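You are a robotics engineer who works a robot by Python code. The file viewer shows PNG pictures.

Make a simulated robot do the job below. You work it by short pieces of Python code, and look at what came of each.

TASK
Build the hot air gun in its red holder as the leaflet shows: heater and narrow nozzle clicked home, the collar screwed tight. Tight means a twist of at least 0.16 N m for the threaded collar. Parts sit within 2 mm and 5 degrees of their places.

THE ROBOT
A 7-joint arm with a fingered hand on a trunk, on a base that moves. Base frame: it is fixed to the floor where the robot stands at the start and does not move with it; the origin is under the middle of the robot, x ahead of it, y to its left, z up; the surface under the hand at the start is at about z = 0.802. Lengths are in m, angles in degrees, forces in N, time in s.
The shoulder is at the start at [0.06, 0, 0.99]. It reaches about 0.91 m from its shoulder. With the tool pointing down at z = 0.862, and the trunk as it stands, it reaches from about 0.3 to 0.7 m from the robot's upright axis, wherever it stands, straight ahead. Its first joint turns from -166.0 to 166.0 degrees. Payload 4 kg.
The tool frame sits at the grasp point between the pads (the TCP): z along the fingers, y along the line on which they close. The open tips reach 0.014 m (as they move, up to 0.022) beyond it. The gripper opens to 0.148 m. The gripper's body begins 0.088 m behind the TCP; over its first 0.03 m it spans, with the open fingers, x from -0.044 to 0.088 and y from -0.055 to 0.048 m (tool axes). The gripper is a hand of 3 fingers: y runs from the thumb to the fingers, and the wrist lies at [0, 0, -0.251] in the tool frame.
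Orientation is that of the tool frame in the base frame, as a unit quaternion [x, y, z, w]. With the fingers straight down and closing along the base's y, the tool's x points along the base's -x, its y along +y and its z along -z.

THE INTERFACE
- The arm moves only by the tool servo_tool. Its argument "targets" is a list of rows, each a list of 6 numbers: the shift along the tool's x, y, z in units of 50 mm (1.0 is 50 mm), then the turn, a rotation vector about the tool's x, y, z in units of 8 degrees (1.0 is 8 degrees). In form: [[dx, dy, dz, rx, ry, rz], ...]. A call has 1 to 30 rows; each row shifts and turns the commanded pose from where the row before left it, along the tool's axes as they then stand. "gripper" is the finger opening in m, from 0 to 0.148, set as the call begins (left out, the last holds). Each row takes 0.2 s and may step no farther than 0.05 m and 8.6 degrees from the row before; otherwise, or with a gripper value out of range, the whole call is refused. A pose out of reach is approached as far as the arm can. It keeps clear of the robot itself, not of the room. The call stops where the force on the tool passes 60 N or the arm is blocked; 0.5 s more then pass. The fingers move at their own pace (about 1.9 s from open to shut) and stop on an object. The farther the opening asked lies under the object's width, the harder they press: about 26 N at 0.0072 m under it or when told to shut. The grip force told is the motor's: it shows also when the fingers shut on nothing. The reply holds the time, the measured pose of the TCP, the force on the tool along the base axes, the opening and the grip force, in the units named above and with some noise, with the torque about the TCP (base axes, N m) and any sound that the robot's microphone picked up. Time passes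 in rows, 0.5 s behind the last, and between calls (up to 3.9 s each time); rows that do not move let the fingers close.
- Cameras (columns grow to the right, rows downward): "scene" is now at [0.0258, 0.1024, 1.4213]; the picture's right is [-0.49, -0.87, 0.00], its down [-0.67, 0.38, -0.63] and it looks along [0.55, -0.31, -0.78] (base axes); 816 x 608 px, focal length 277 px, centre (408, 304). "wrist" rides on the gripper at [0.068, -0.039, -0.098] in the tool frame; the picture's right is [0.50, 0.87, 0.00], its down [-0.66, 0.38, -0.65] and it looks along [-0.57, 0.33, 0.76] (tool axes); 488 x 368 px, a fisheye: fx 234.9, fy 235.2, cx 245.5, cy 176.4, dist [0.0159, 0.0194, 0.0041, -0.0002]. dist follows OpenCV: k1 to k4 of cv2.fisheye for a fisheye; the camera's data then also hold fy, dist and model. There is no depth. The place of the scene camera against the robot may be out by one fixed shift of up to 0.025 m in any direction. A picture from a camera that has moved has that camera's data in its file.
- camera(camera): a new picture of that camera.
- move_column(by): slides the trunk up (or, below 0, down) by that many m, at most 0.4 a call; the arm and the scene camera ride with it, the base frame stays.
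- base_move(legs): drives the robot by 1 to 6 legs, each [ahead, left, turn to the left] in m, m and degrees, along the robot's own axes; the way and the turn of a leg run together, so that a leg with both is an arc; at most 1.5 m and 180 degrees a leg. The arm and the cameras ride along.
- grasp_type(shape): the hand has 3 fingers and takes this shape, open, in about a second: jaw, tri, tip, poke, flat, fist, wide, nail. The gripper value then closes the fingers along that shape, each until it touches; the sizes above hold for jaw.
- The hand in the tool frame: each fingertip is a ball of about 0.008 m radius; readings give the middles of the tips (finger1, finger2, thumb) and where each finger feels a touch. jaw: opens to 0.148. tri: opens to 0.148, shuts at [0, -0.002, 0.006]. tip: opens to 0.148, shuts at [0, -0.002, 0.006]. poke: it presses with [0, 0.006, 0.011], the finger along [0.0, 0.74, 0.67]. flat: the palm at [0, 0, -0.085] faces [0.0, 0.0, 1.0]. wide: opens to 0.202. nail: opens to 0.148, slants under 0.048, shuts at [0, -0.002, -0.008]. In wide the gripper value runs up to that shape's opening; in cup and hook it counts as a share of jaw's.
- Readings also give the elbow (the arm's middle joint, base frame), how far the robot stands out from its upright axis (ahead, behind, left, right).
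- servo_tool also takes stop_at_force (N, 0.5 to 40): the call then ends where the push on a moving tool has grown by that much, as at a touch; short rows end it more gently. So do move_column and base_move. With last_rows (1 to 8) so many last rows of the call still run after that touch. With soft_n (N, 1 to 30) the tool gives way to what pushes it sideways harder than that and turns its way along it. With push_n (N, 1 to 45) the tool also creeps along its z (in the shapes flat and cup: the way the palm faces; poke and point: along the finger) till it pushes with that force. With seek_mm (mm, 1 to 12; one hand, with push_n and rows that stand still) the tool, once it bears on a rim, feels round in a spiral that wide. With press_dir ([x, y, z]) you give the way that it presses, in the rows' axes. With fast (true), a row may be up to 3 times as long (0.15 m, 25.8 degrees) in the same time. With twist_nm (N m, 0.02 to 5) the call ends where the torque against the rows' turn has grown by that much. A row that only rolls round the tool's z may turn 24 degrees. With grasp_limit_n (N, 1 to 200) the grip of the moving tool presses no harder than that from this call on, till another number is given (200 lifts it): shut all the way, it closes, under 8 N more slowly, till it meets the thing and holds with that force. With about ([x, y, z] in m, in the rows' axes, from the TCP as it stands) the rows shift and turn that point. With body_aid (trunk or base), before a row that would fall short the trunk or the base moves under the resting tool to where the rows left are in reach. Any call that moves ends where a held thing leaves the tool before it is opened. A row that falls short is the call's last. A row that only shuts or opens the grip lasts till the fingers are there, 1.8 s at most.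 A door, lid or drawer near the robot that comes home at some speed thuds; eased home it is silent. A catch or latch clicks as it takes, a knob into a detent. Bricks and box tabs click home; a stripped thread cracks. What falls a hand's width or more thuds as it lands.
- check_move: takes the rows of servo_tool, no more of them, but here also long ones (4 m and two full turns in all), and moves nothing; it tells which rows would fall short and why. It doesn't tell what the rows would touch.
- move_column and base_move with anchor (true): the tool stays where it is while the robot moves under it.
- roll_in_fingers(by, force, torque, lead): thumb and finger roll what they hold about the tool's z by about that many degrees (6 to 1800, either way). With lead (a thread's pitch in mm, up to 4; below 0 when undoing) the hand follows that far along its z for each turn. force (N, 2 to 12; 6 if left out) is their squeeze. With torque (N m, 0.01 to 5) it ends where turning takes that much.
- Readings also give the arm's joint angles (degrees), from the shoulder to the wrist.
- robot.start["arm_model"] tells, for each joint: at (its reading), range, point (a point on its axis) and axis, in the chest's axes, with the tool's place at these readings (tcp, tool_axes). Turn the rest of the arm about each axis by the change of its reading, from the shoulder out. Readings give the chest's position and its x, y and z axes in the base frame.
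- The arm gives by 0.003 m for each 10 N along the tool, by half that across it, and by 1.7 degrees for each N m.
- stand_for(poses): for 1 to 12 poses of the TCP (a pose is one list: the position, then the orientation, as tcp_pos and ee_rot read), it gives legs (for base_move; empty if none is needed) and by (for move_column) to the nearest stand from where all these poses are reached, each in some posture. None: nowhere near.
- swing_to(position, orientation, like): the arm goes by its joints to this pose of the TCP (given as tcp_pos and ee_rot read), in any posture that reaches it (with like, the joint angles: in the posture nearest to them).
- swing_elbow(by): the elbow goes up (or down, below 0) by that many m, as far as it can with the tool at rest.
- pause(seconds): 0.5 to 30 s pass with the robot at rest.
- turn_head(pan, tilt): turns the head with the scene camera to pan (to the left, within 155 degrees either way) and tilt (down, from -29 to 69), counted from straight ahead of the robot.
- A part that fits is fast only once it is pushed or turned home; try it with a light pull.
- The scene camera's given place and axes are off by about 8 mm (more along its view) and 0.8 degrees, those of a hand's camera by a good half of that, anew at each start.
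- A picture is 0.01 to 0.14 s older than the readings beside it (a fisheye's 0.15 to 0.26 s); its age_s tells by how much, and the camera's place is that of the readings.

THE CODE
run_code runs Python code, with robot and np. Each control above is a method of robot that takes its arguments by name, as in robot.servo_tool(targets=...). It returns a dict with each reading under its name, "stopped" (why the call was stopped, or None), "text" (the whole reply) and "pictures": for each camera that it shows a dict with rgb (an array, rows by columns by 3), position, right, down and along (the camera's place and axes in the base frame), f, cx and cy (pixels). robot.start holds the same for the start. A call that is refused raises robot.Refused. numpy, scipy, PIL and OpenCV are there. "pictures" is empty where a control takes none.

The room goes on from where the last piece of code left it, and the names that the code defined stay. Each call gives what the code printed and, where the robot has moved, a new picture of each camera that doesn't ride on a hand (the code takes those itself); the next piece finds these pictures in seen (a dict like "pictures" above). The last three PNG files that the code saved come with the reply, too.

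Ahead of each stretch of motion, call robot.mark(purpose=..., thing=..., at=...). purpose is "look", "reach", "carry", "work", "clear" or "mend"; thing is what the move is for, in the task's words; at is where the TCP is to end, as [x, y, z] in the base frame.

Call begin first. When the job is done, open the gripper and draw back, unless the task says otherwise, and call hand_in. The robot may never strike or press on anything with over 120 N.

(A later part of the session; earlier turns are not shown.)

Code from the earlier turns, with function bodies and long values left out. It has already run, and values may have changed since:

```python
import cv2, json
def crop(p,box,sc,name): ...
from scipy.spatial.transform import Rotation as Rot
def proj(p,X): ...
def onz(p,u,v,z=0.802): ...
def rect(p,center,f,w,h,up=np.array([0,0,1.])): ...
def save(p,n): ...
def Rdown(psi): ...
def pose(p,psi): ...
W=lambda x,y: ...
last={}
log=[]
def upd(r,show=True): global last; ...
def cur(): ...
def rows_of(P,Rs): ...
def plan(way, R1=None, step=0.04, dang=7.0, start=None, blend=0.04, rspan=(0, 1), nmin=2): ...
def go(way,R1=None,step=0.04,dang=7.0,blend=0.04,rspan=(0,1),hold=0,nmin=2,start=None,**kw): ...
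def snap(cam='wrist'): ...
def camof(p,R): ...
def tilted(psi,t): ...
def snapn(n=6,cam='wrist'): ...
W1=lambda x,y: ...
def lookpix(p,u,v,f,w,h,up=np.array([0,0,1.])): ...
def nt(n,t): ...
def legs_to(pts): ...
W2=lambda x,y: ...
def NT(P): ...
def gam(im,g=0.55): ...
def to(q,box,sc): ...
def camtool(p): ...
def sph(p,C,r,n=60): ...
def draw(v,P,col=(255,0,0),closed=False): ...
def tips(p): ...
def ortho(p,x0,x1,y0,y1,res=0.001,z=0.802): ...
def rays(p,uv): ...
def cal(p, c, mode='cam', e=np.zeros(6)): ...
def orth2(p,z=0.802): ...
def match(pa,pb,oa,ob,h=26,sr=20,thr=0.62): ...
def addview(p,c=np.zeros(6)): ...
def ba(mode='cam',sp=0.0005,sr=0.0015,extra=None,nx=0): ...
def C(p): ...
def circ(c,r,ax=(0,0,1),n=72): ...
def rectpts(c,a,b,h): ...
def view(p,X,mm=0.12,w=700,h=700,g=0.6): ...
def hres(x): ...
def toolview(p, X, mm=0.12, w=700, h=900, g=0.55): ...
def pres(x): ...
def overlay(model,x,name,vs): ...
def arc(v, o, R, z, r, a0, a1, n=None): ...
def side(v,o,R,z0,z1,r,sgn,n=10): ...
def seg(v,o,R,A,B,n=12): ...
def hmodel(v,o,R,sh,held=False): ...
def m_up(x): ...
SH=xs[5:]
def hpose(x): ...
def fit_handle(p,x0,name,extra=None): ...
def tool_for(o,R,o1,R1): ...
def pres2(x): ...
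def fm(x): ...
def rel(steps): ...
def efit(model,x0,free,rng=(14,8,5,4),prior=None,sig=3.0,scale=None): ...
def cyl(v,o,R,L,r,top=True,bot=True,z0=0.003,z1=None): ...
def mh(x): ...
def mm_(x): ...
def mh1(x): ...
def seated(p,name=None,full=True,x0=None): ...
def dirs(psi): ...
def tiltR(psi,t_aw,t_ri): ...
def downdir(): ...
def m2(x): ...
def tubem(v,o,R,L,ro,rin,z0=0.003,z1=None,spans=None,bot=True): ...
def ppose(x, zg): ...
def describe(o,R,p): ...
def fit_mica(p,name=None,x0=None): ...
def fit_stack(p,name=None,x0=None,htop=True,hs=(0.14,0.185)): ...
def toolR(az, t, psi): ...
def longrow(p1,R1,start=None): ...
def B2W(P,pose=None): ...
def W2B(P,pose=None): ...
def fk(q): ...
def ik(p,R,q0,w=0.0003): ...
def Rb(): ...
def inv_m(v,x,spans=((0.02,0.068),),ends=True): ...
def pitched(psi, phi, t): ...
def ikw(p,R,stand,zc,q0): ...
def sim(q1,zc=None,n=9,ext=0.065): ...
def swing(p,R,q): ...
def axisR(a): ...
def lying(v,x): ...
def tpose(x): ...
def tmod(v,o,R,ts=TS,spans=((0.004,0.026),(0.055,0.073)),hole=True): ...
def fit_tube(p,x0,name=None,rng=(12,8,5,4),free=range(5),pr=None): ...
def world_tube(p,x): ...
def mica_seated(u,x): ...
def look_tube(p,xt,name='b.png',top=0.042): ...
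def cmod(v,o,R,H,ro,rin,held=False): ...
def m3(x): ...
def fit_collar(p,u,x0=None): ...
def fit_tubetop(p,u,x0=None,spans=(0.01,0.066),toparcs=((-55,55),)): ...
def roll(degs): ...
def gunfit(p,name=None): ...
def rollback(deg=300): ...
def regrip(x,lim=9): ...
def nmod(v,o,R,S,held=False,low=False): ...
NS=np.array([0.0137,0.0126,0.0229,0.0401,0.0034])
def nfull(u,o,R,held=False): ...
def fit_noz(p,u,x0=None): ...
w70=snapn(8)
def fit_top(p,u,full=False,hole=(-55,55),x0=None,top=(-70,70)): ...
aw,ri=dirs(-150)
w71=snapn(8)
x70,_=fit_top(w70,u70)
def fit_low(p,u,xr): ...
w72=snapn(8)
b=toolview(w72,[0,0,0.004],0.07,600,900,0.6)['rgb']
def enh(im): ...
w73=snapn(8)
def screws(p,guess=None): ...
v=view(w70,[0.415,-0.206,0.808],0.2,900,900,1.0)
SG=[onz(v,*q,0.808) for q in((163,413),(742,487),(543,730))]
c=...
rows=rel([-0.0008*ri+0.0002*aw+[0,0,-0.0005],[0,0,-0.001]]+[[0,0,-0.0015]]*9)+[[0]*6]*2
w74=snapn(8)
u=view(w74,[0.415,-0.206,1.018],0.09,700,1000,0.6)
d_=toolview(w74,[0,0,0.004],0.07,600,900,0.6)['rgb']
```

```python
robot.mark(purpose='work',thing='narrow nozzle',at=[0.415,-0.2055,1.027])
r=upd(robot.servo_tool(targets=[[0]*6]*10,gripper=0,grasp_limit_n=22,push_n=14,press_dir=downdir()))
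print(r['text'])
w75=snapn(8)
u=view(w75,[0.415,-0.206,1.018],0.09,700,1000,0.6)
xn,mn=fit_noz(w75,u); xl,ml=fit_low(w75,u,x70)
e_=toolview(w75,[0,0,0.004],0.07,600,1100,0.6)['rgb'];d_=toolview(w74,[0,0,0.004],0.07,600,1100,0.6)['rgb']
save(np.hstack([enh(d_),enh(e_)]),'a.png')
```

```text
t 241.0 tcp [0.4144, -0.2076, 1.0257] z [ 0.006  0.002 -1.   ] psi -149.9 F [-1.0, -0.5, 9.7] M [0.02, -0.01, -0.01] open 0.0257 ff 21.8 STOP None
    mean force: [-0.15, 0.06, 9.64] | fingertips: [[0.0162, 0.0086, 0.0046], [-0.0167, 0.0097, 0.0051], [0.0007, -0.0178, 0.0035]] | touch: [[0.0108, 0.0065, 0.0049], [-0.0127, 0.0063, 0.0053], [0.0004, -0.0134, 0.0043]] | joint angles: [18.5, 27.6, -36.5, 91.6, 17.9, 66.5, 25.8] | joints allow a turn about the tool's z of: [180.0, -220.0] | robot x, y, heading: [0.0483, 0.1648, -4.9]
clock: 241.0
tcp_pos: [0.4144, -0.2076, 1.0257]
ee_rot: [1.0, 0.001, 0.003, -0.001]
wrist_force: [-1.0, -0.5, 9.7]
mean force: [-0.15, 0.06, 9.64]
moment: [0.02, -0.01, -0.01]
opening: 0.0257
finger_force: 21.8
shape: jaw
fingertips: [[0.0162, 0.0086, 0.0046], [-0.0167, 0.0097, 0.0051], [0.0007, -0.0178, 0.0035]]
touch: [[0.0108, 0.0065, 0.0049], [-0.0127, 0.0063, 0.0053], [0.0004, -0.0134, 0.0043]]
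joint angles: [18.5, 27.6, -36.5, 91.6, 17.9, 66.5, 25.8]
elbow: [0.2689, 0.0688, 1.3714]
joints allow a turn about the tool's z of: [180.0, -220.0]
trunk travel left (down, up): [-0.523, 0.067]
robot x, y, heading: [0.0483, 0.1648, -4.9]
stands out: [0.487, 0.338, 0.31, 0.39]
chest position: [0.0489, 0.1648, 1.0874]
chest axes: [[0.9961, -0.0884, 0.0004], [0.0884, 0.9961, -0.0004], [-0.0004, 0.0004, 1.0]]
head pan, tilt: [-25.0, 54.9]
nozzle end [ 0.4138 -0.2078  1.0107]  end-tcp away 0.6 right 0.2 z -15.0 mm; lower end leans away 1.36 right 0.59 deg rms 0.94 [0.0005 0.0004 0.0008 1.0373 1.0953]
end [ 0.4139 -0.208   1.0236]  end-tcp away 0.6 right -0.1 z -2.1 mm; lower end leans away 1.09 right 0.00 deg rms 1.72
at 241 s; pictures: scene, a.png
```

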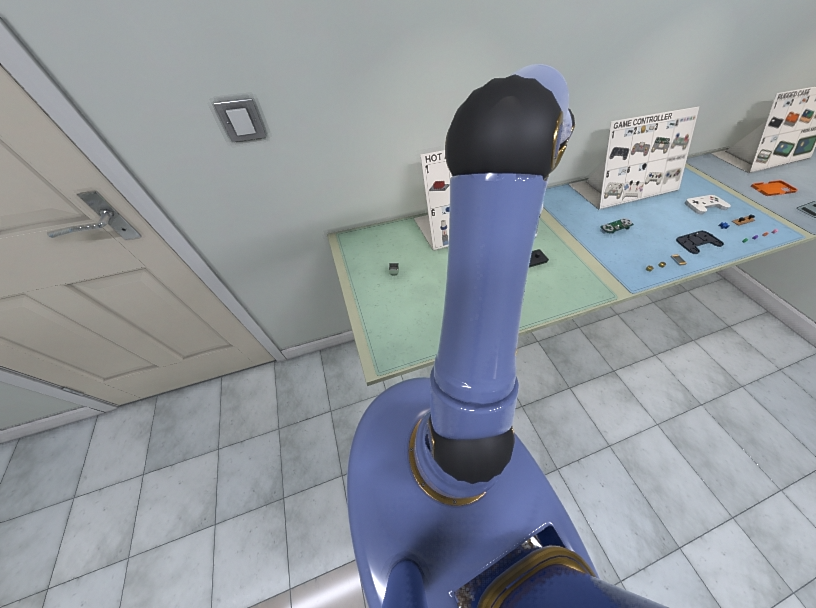

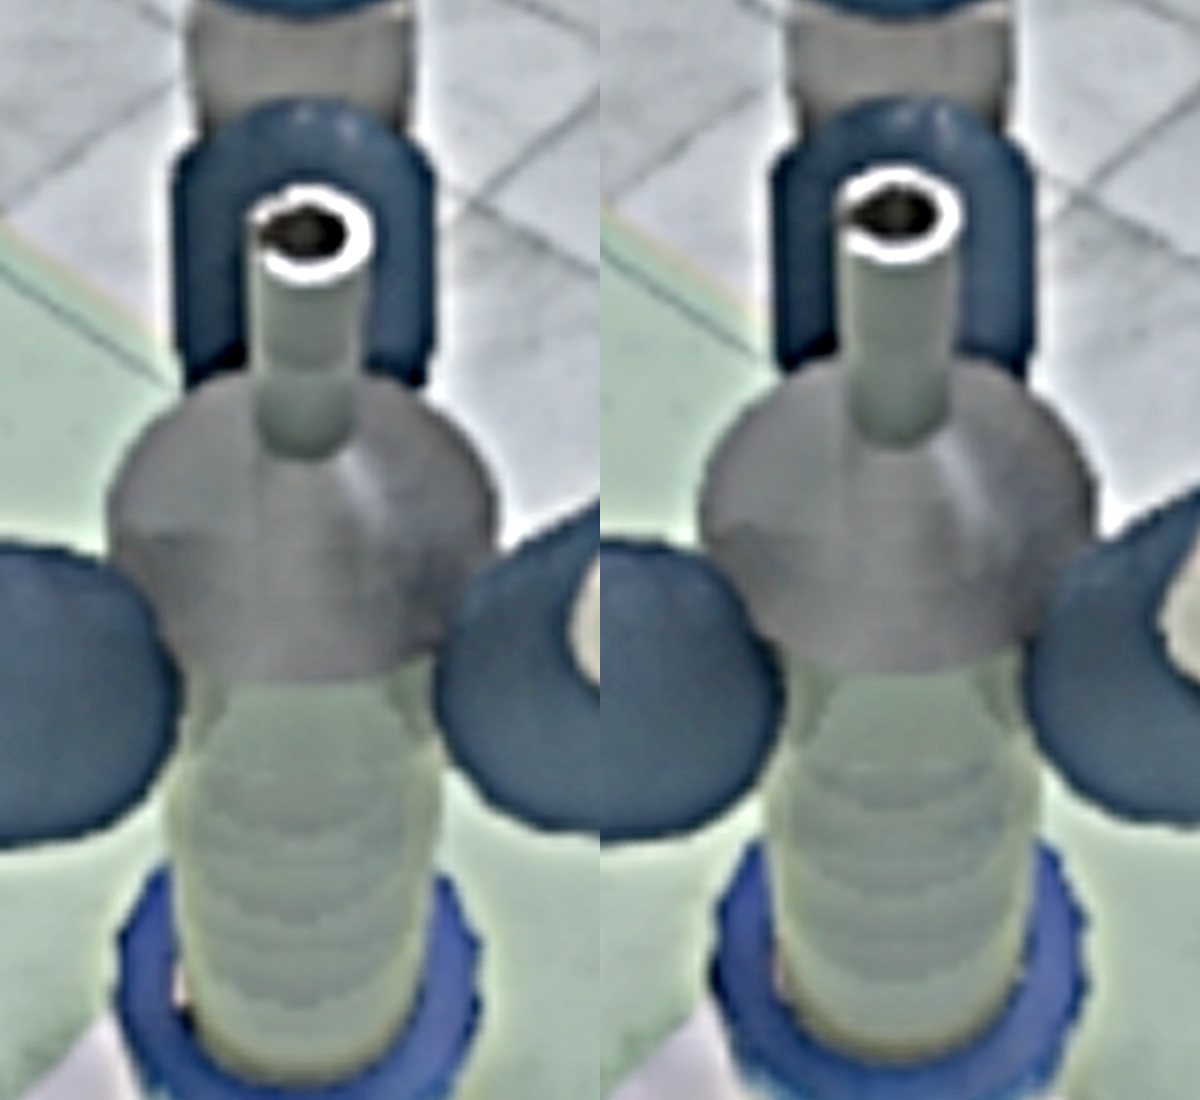

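```python
r=upd(robot.servo_tool(targets=[[0]*6]*10,push_n=18,press_dir=downdir()))
print([l for l in r['text'].split('\n') if 'sound' in l.lower() or 'heard' in l.lower()])
w76=snapn(8)
u=view(w76,[0.415,-0.206,1.018],0.09,700,1000,0.6)
xn,mn=fit_noz(w76,u); xl,ml=fit_low(w76,u,x70)
f_=toolview(w76,[0,0,0.004],0.07,600,1100,0.6)['rgb']
save(np.hstack([enh(e_),enh(f_)]),'a.png')
for l in log:
    if any('snap' in str(v) or 'click' in str(v) or 'thud' in str(v) for v in l.values()): print(l['clock'],l['tcp_pos'],l['wrist_force'],[x for x in l['text'].split('\n') if 'snap' in x or 'click' in x or 'thud' in x])
```

```text
t 243.2 tcp [0.4149, -0.2067, 1.0214] z [ 0.006  0.    -1.   ] psi -149.9 F [-1.0, -0.4, 16.5] M [0.0, 0.01, -0.01] open 0.0263 ff 22.3 STOP None
    mean force: [-0.11, 0.14, 14.72] | fingertips: [[0.0161, 0.0086, 0.0052], [-0.0162, 0.0103, 0.004], [0.0007, -0.0178, 0.0035]] | touch: [[0.0117, 0.0072, 0.0052], [-0.011, 0.0077, 0.0037], [0.0001, -0.0132, 0.0046]] | joint angles: [18.6, 27.9, -36.4, 92.2, 18.1, 65.6, 25.5] | joints allow a turn about the tool's z of: [180.0, -220.0] | robot x, y, heading: [0.0483, 0.1648, -4.9] | heard: snap
['heard: snap']
nozzle end [ 0.4146 -0.2069  1.0068]  end-tcp away 0.4 right -0.0 z -14.6 mm; lower end leans away -0.20 right 0.62 deg rms 0.67 [0.0005 0.0005 0.0008 1.1407 1.1567]
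end [ 0.4158 -0.2066  1.0236]  end-tcp away -0.8 right -0.3 z 2.2 mm; lower end leans away 1.09 right 0.00 deg rms 1.59
52.4 [0.4126, -0.2073, 0.9921] [-0.1, 0.4, 9.8] ['heard: snap']
243.2 [0.4149, -0.2067, 1.0214] [-1.0, -0.4, 16.5] ['heard: snap']
at 243 s; pictures: scene, a.png
```

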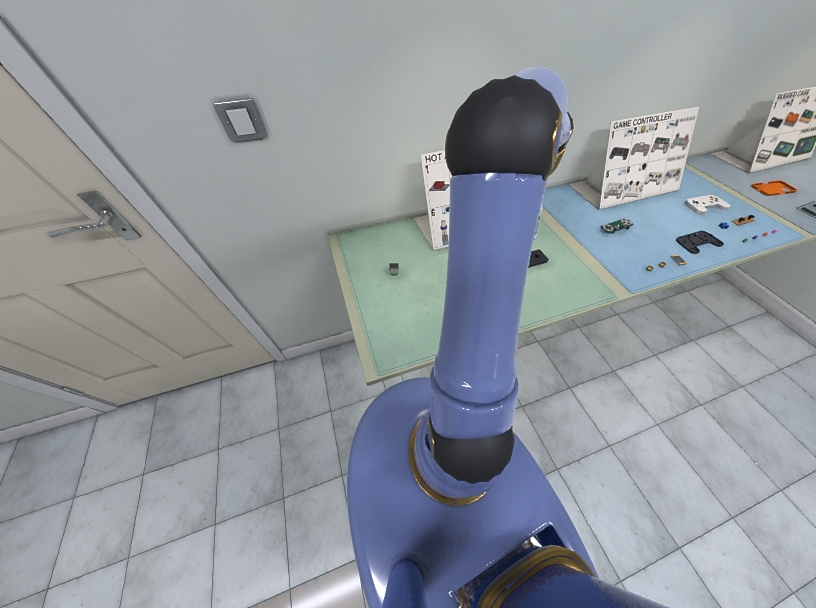

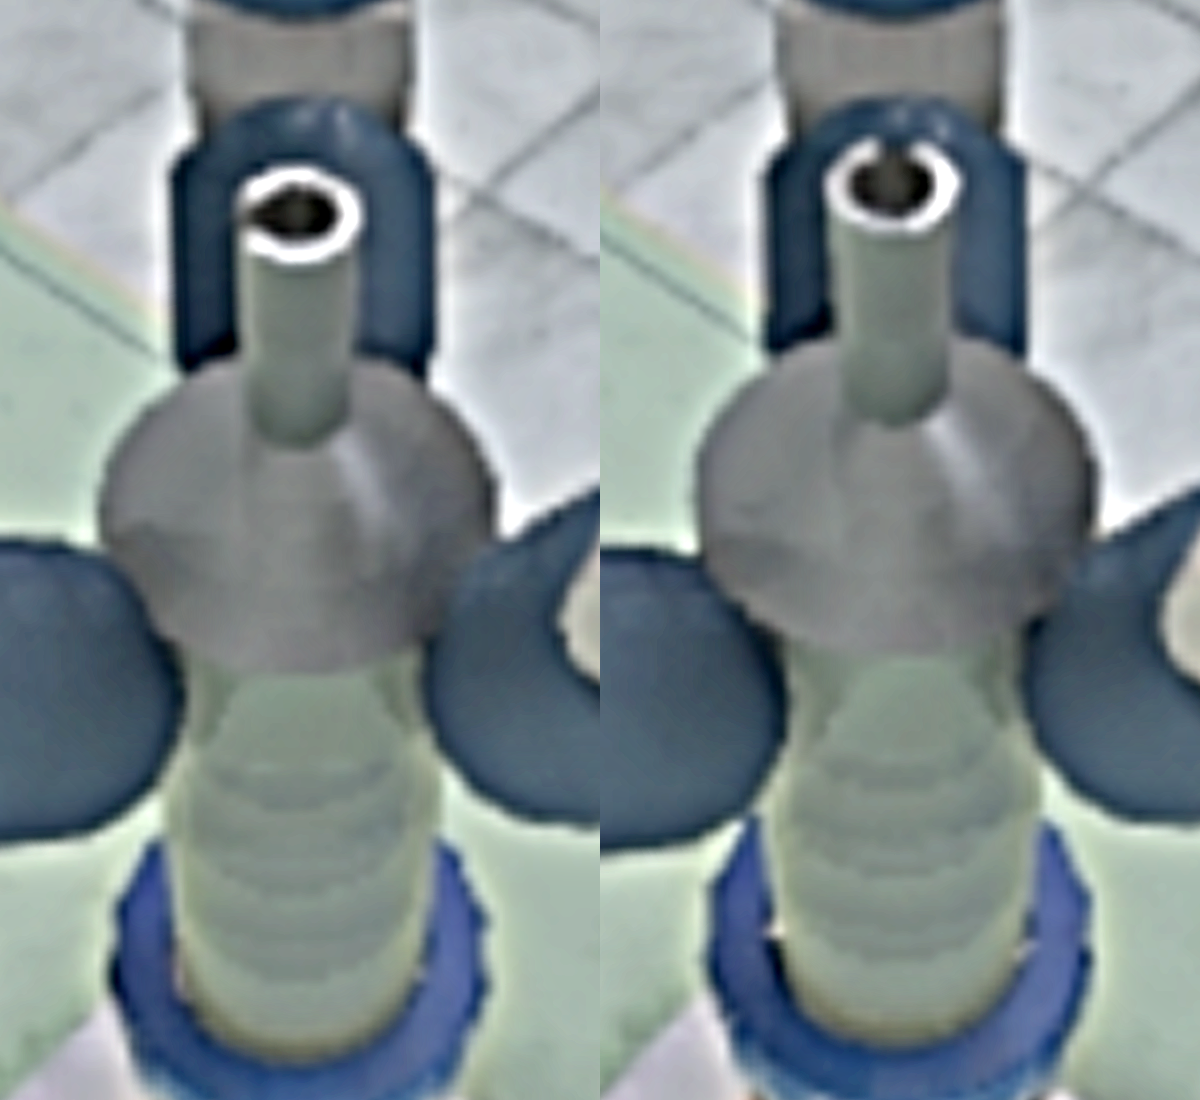

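```python
robot.mark(purpose='work',thing='narrow nozzle',at=[0.415,-0.2065,1.028])
r=upd(robot.servo_tool(targets=rel([[0,0,0.002]]*3+[[0,0,0.0015]]*3)+[[0]*6]*4))
w77=snapn(8)
g_=toolview(w77,[0,0,0.004],0.07,600,1100,0.6)['rgb']
save(np.hstack([enh(f_),enh(g_)]),'a.png')
save(np.hstack([view(p,[0.415,-0.206,0.85],0.2,600,700,0.7)['rgb'] for p in(w76,w77)]),'b.png')
```

```text
t 245.3 tcp [0.4158, -0.2072, 1.0234] z [ 0.004  0.002 -1.   ] psi -149.9 F [-0.1, -0.6, -1.7] M [-0.07, 0.02, 0.0] open 0.0261 ff 21.7 STOP None
    mean force: [-0.06, 0.18, -2.42] | fingertips: [[0.0145, 0.0091, 0.0048], [-0.0166, 0.0097, 0.0055], [0.0007, -0.0178, 0.0035]] | touch: [[0.0111, 0.0062, 0.0049], [-0.013, 0.0073, 0.0055], [0.0001, -0.013, 0.004]] | joint angles: [18.5, 27.8, -36.4, 91.7, 17.9, 66.4, 25.8] | joints allow a turn about the tool's z of: [180.0, -220.0] | robot x, y, heading: [0.0483, 0.1648, -4.9]
at 245 s; pictures: scene, a.png, b.png
```

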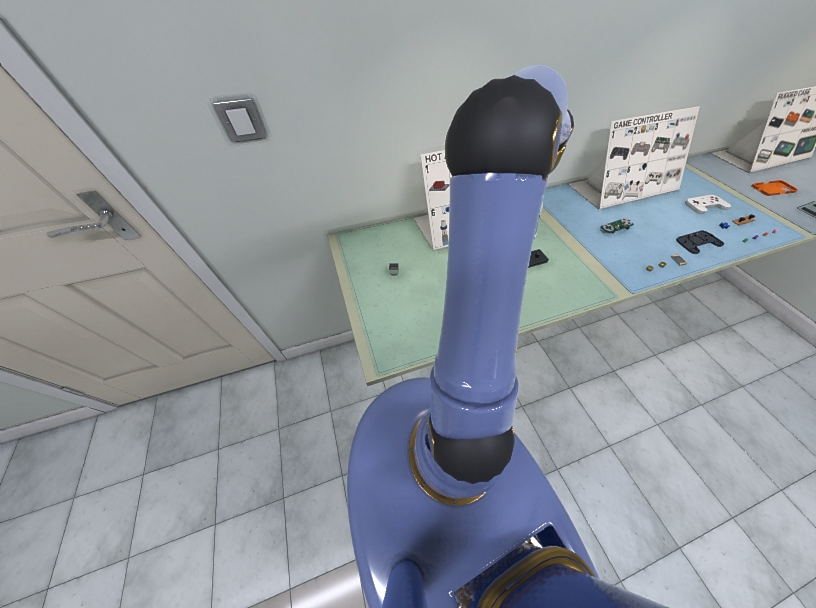

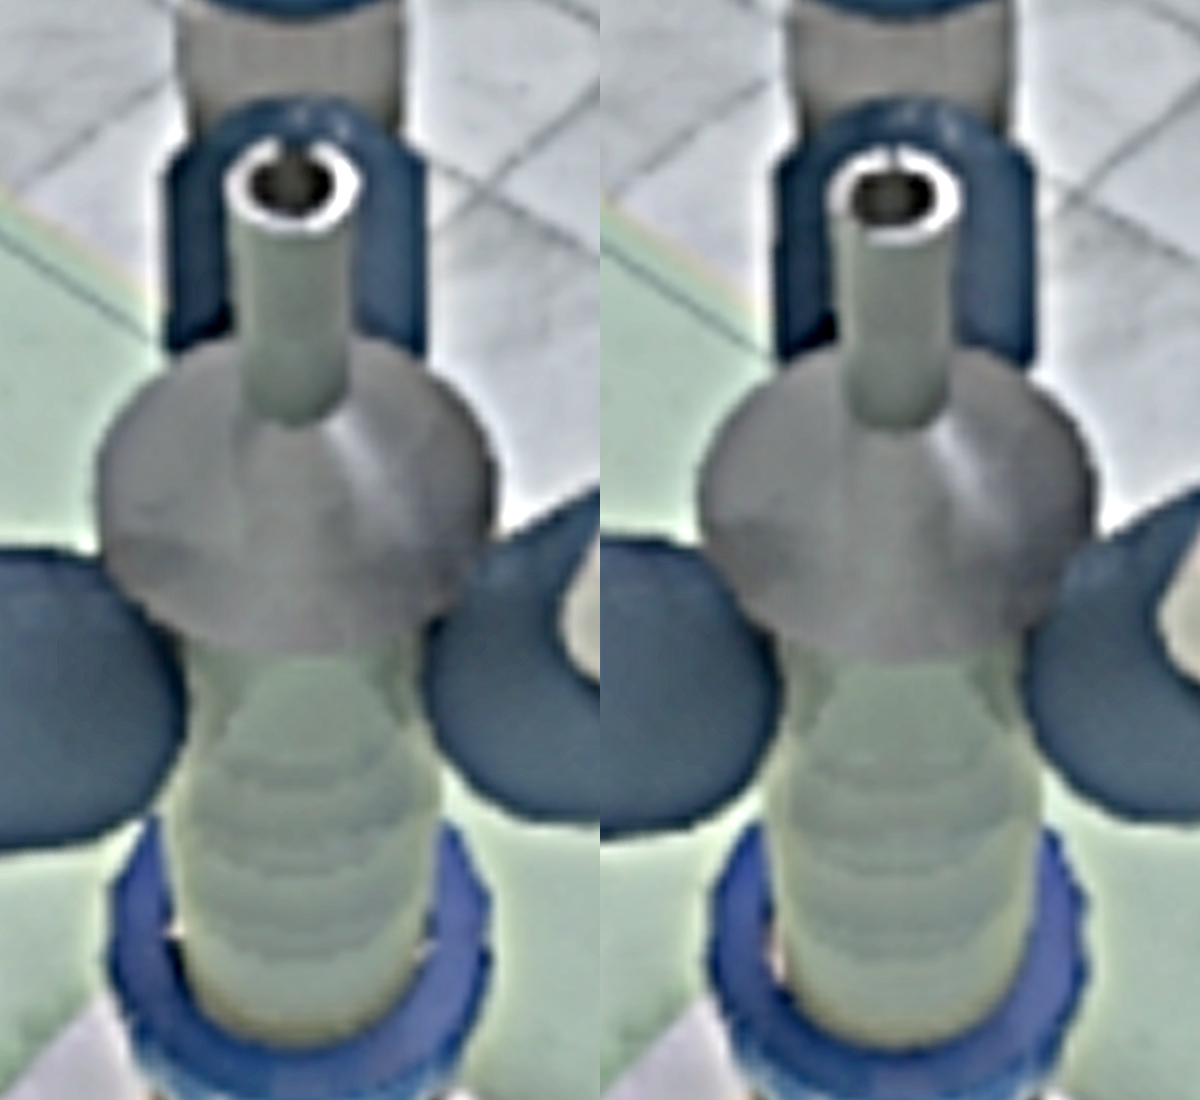

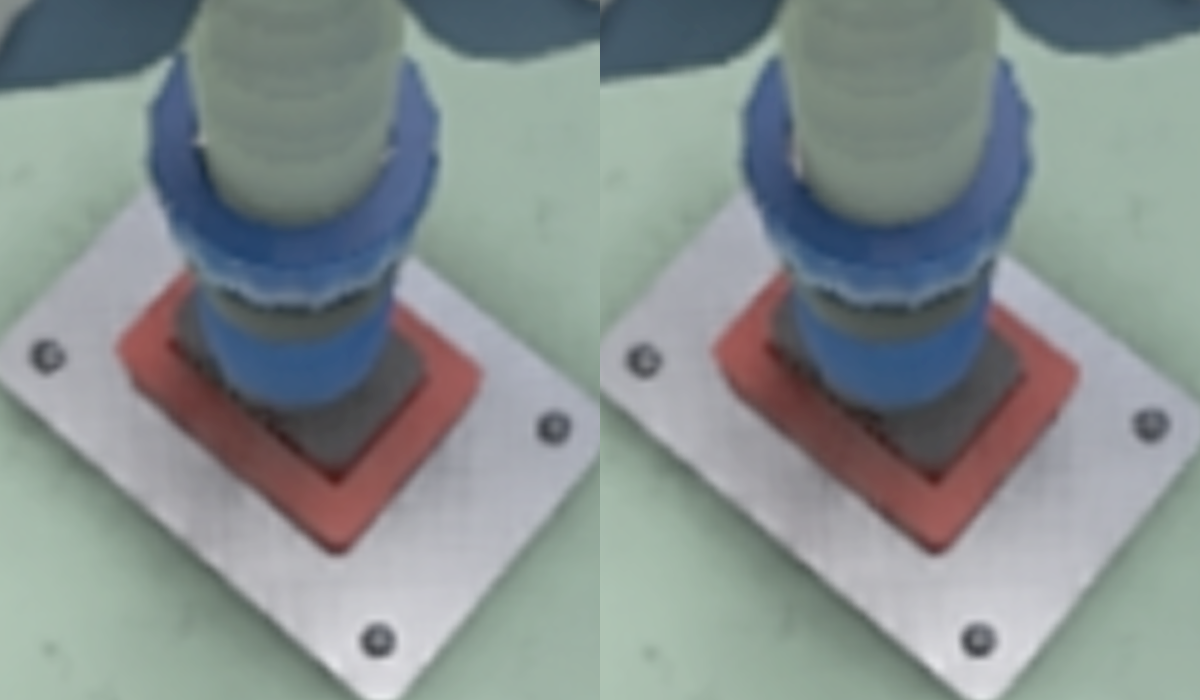

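```python
r=upd(robot.servo_tool(targets=rel([[0,0,-0.001]]*7)+[[0]*6]*2,stop_at_force=4))
assert last['stopped'] or last['wrist_force'][2]>-0.5
T,R=cur()
robot.mark(purpose='clear',thing='narrow nozzle',at=[0.44,-0.09,1.16])
rows=[[0]*6]*2+plan([[T[0],T[1],1.13],[0.44,-0.09,1.16]],Rdown(-125),step=0.028,blend=0.04,rspan=(0.45,1))+[[0]*6]*2
c_=robot.check_move(targets=rows); print(len(rows),c_['text'])
assert 'every row is in reach' in c_['text']
r=upd(robot.servo_tool(targets=rows,gripper=0.07))
w78=snapn(8); s78=snapn(8,'scene')
save(view(w78,[0.415,-0.206,0.93],0.25,700,1100,0.6),'a.png'); save(view(s78,[0.415,-0.206,0.93],0.3,700,1000,0.8),'b.png')
```

```text
t 246.9 tcp [0.4149, -0.2066, 1.0217] z [ 0.006  0.002 -1.   ] psi -149.9 F [-0.1, 0.9, 1.0] M [0.03, -0.01, -0.02] open 0.0261 ff 22.1 STOP stopped in row 5: the force on the tool changed by as much as was asked; the commanded pose now lies on the row's line, as far along as the tool got
    fingertips: [[0.0145, 0.0091, 0.0048], [-0.0167, 0.0091, 0.0056], [0.0006, -0.0179, 0.0039]] | touch: [[0.0104, 0.0069, 0.0047], [-0.0132, 0.007, 0.0048], [-0.0003, -0.0128, 0.0037]] | joint angles: [18.5, 27.8, -36.4, 91.9, 17.9, 66.2, 25.8] | joints allow a turn about the tool's z of: [180.0, -220.0] | robot x, y, heading: [0.0483, 0.1648, -4.9] | stopped in row 5: the force on the tool changed by as much as was asked; the commanded pose now lies on the row's line, as far along as the tool got
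14 every row is in reach
fingertips at the last pose, as now bent (base frame): [[0.458, -0.093, 1.155], [0.43, -0.107, 1.155], [0.434, -0.076, 1.156]]
t 251.1 tcp [0.4413, -0.09, 1.1609] z [-0.002  -0.0004 -1.    ] psi -124.8 F [0.5, -0.8, -0.4] M [-0.01, 0.0, -0.01] open 0.0696 ff 0.1 STOP None
    mean force: [-0.36, 0.12, -0.15] | fingertips: [[0.0373, 0.0208, 0.0051], [-0.0371, 0.0211, 0.0052], [0.0001, -0.0434, 0.0068]] | joint angles: [5.3, 10.4, -31.0, 87.9, 5.2, 83.3, 23.3] | joints allow a turn about the tool's z of: [190.0, -200.0] | robot x, y, heading: [0.0483, 0.1647, -4.9]
at 251 s; pictures: scene, a.png, b.png
```

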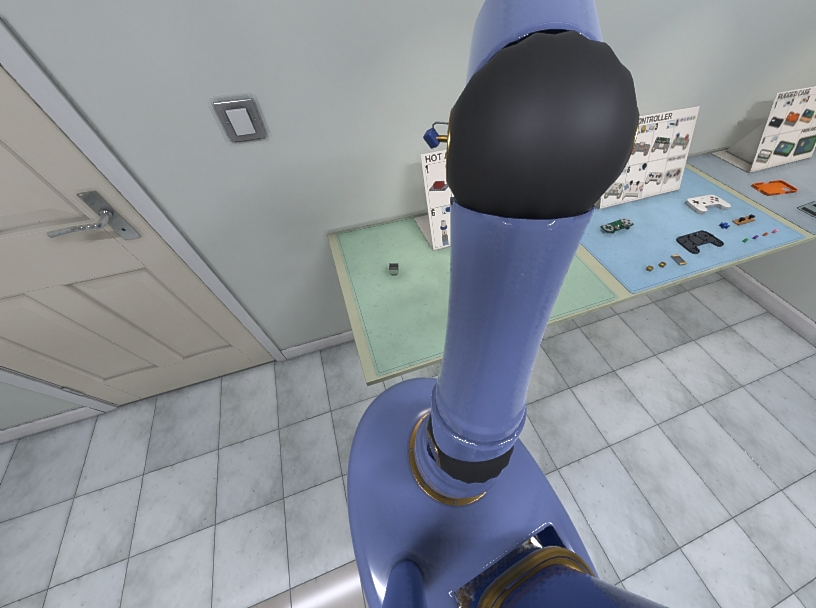

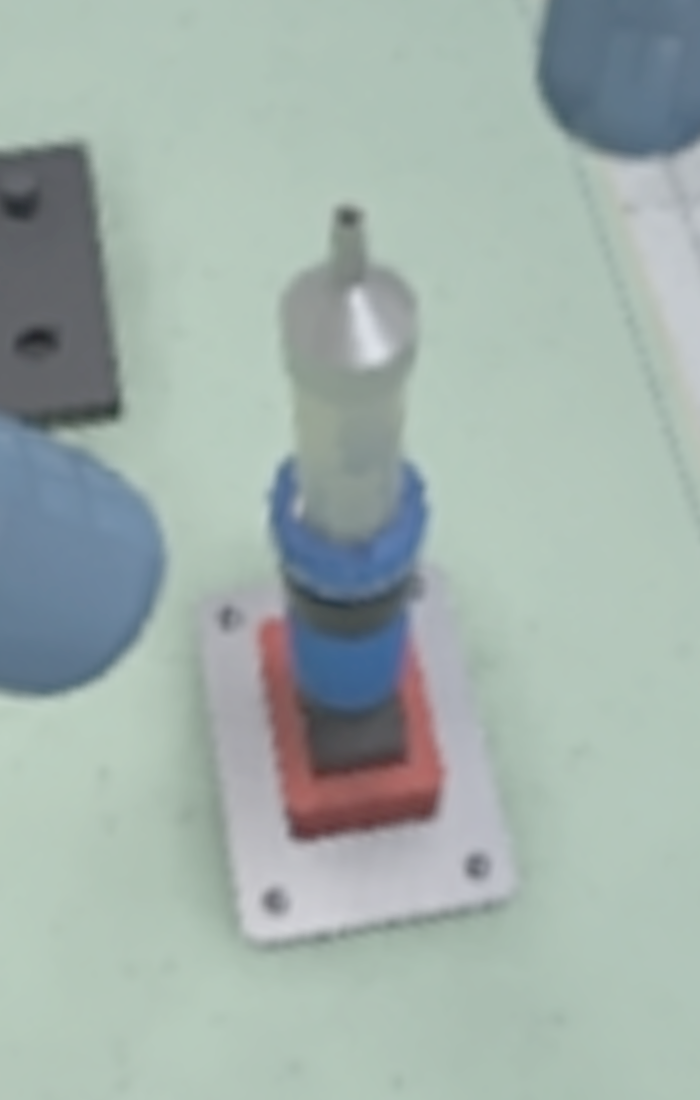

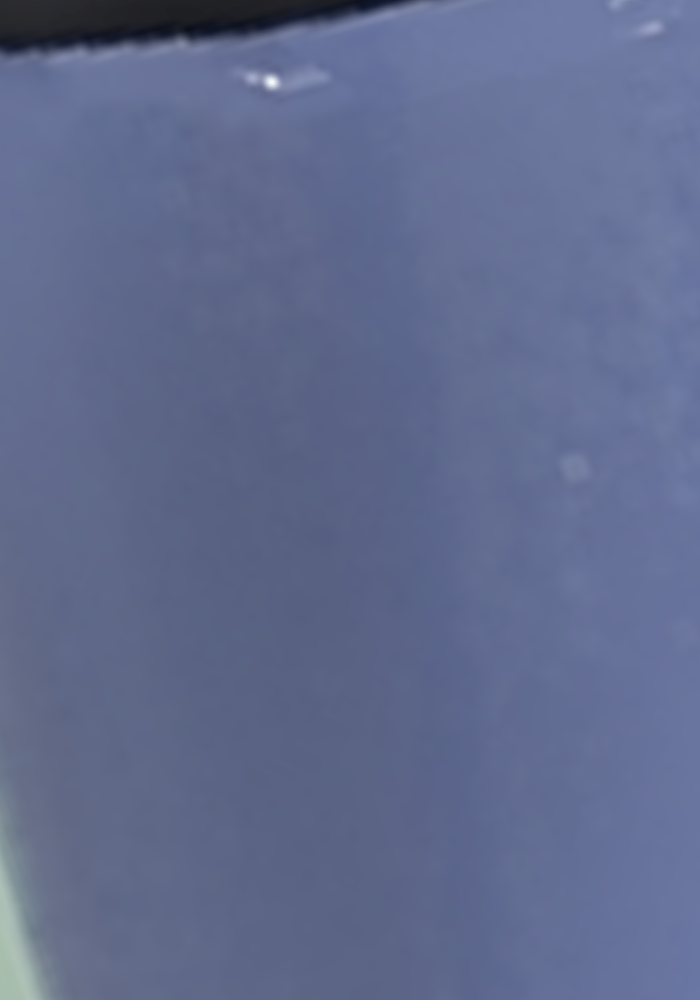

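```python
u=view(w78,[0.415,-0.206,0.93],0.17,700,1350,0.6)
L,rh,rt_,zs,rs,zb1,zb0,rb,fa,fb,zf=SH
def m(x):
    R=Rot.from_rotvec([x[3],x[4],0],degrees=True);o=np.array(x[:3])
    on=o+R.apply([0,0,L+x[5]]);oc=o+R.apply([0,0,L+x[6]-0.014]);ro,hb,hc,ht,rt=NS
    return [arc(u,o,R,zb1,rb,-50,50),arc(u,o,R,zb0,rb,-45,45),side(u,o,R,zb0+.005,zb1-.012,rb,1),side(u,o,R,zb0+.005,zb1-.012,rb,-1),
      arc(u,oc,R,0.014,0.0127,-60,60),arc(u,oc,R,0.014,0.0188,70,125),arc(u,oc,R,0.014,0.0188,-125,-70),arc(u,oc,R,0,0.0191,-40,40),
      arc(u,on,R,hb,ro,-140,140),arc(u,on,R,ht,0.0023,-180,160,14),side(u,on,R,hc+.003,ht-.003,rt,1,6),side(u,on,R,hc+.003,ht-.003,rt,-1,6)]
x=efit(m,[0.415,-0.206,0.811,0,0,0.064,0.006],range(7),rng=(16,10,6,4),scale=[.001]*3+[1,1,.001,.001],prior=lambda x:[(x[2]-0.811)/0.0015]); print(x.round(4),efit.rms,efit.sd.round(4))
overlay(m,x,'a.png',[u])
# plan view of the holder at the height of the handle's foot top
def ortho(p,z,c,half=0.07,mm=0.15):
    n=int(2*half/(mm/1000)); g=(np.arange(n)-n/2)*mm/1000
    X,Y=np.meshgrid(g,g); P=np.stack([c[0]-Y,c[1]-X,np.full_like(X,z)],-1).reshape(-1,3)
    q=proj(C(p),P).reshape(n,n,2).astype(np.float32); return gam(cv2.remap(p['rgb'],q[...,0],q[...,1],cv2.INTER_CUBIC),0.6)
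save(np.hstack([ortho(w78,0.84,x[:2],0.055),ortho(w77,0.84,x[:2],0.055)]),'b.png')
print('square nozzle px now/start'); crop(s78,(330,220,460,310),6,'c.png')
```

```text
[ 0.4159 -0.2057  0.8113  0.4477 -0.2602  0.0621  0.0049] 1.1818198771945305 [0.0005 0.0009 0.0013 0.3863 0.1755 0.0014 0.0009]
square nozzle px now/start
at 251 s; pictures: a.png, b.png, c.png
```

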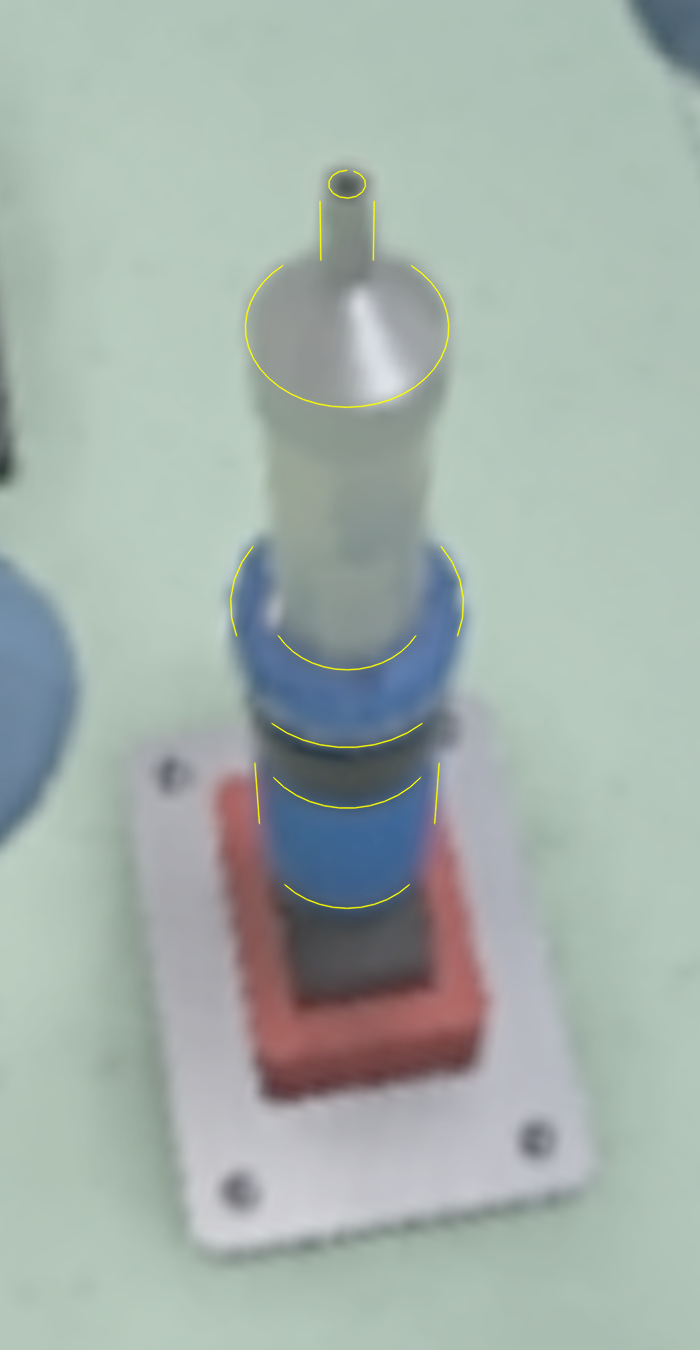

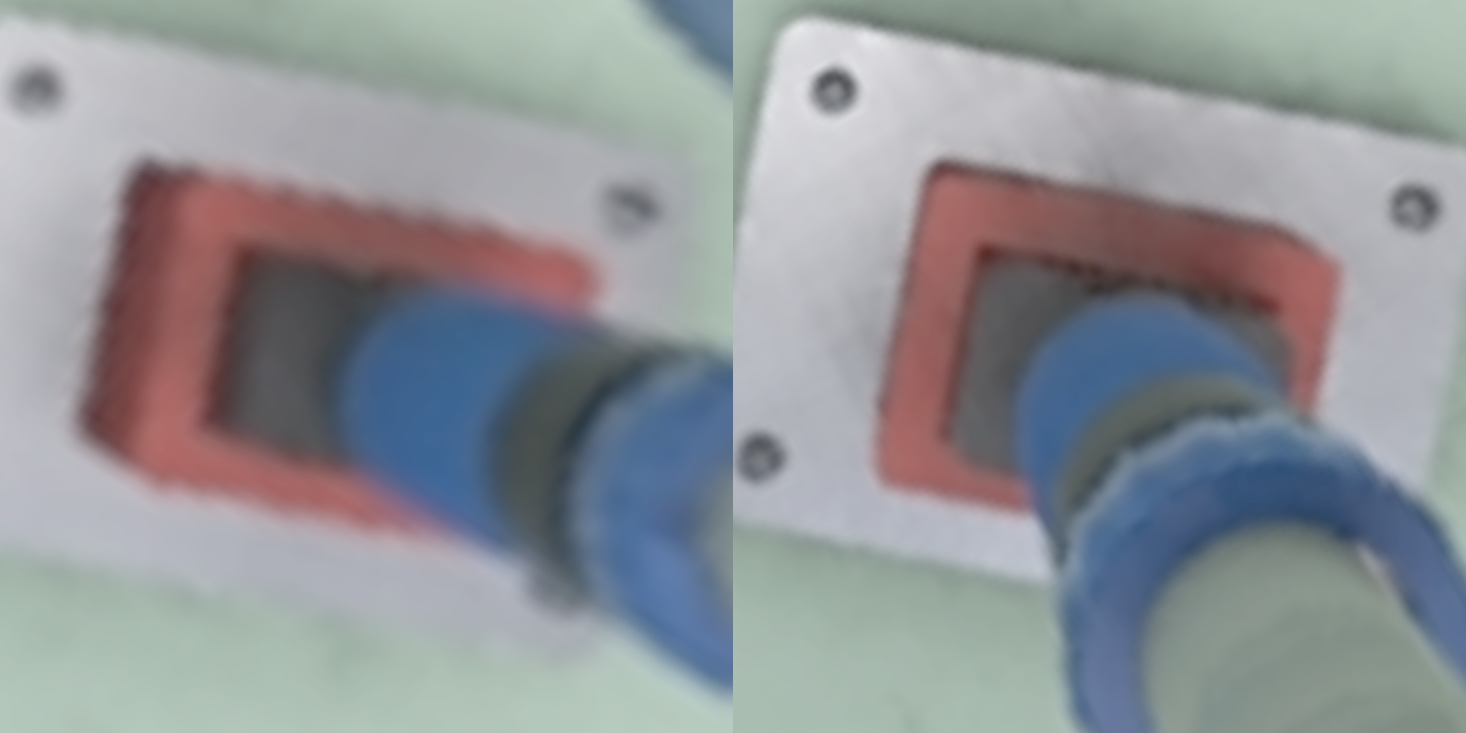

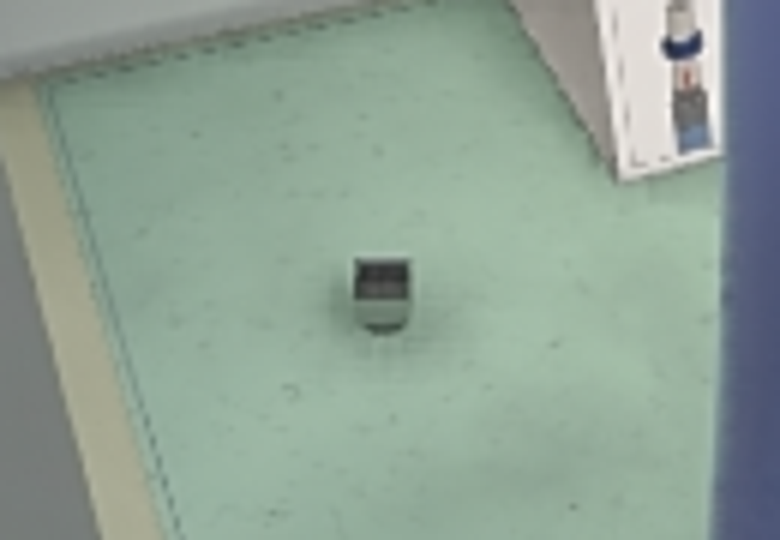

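Request:
hand_in()

```text
Handed in.
```

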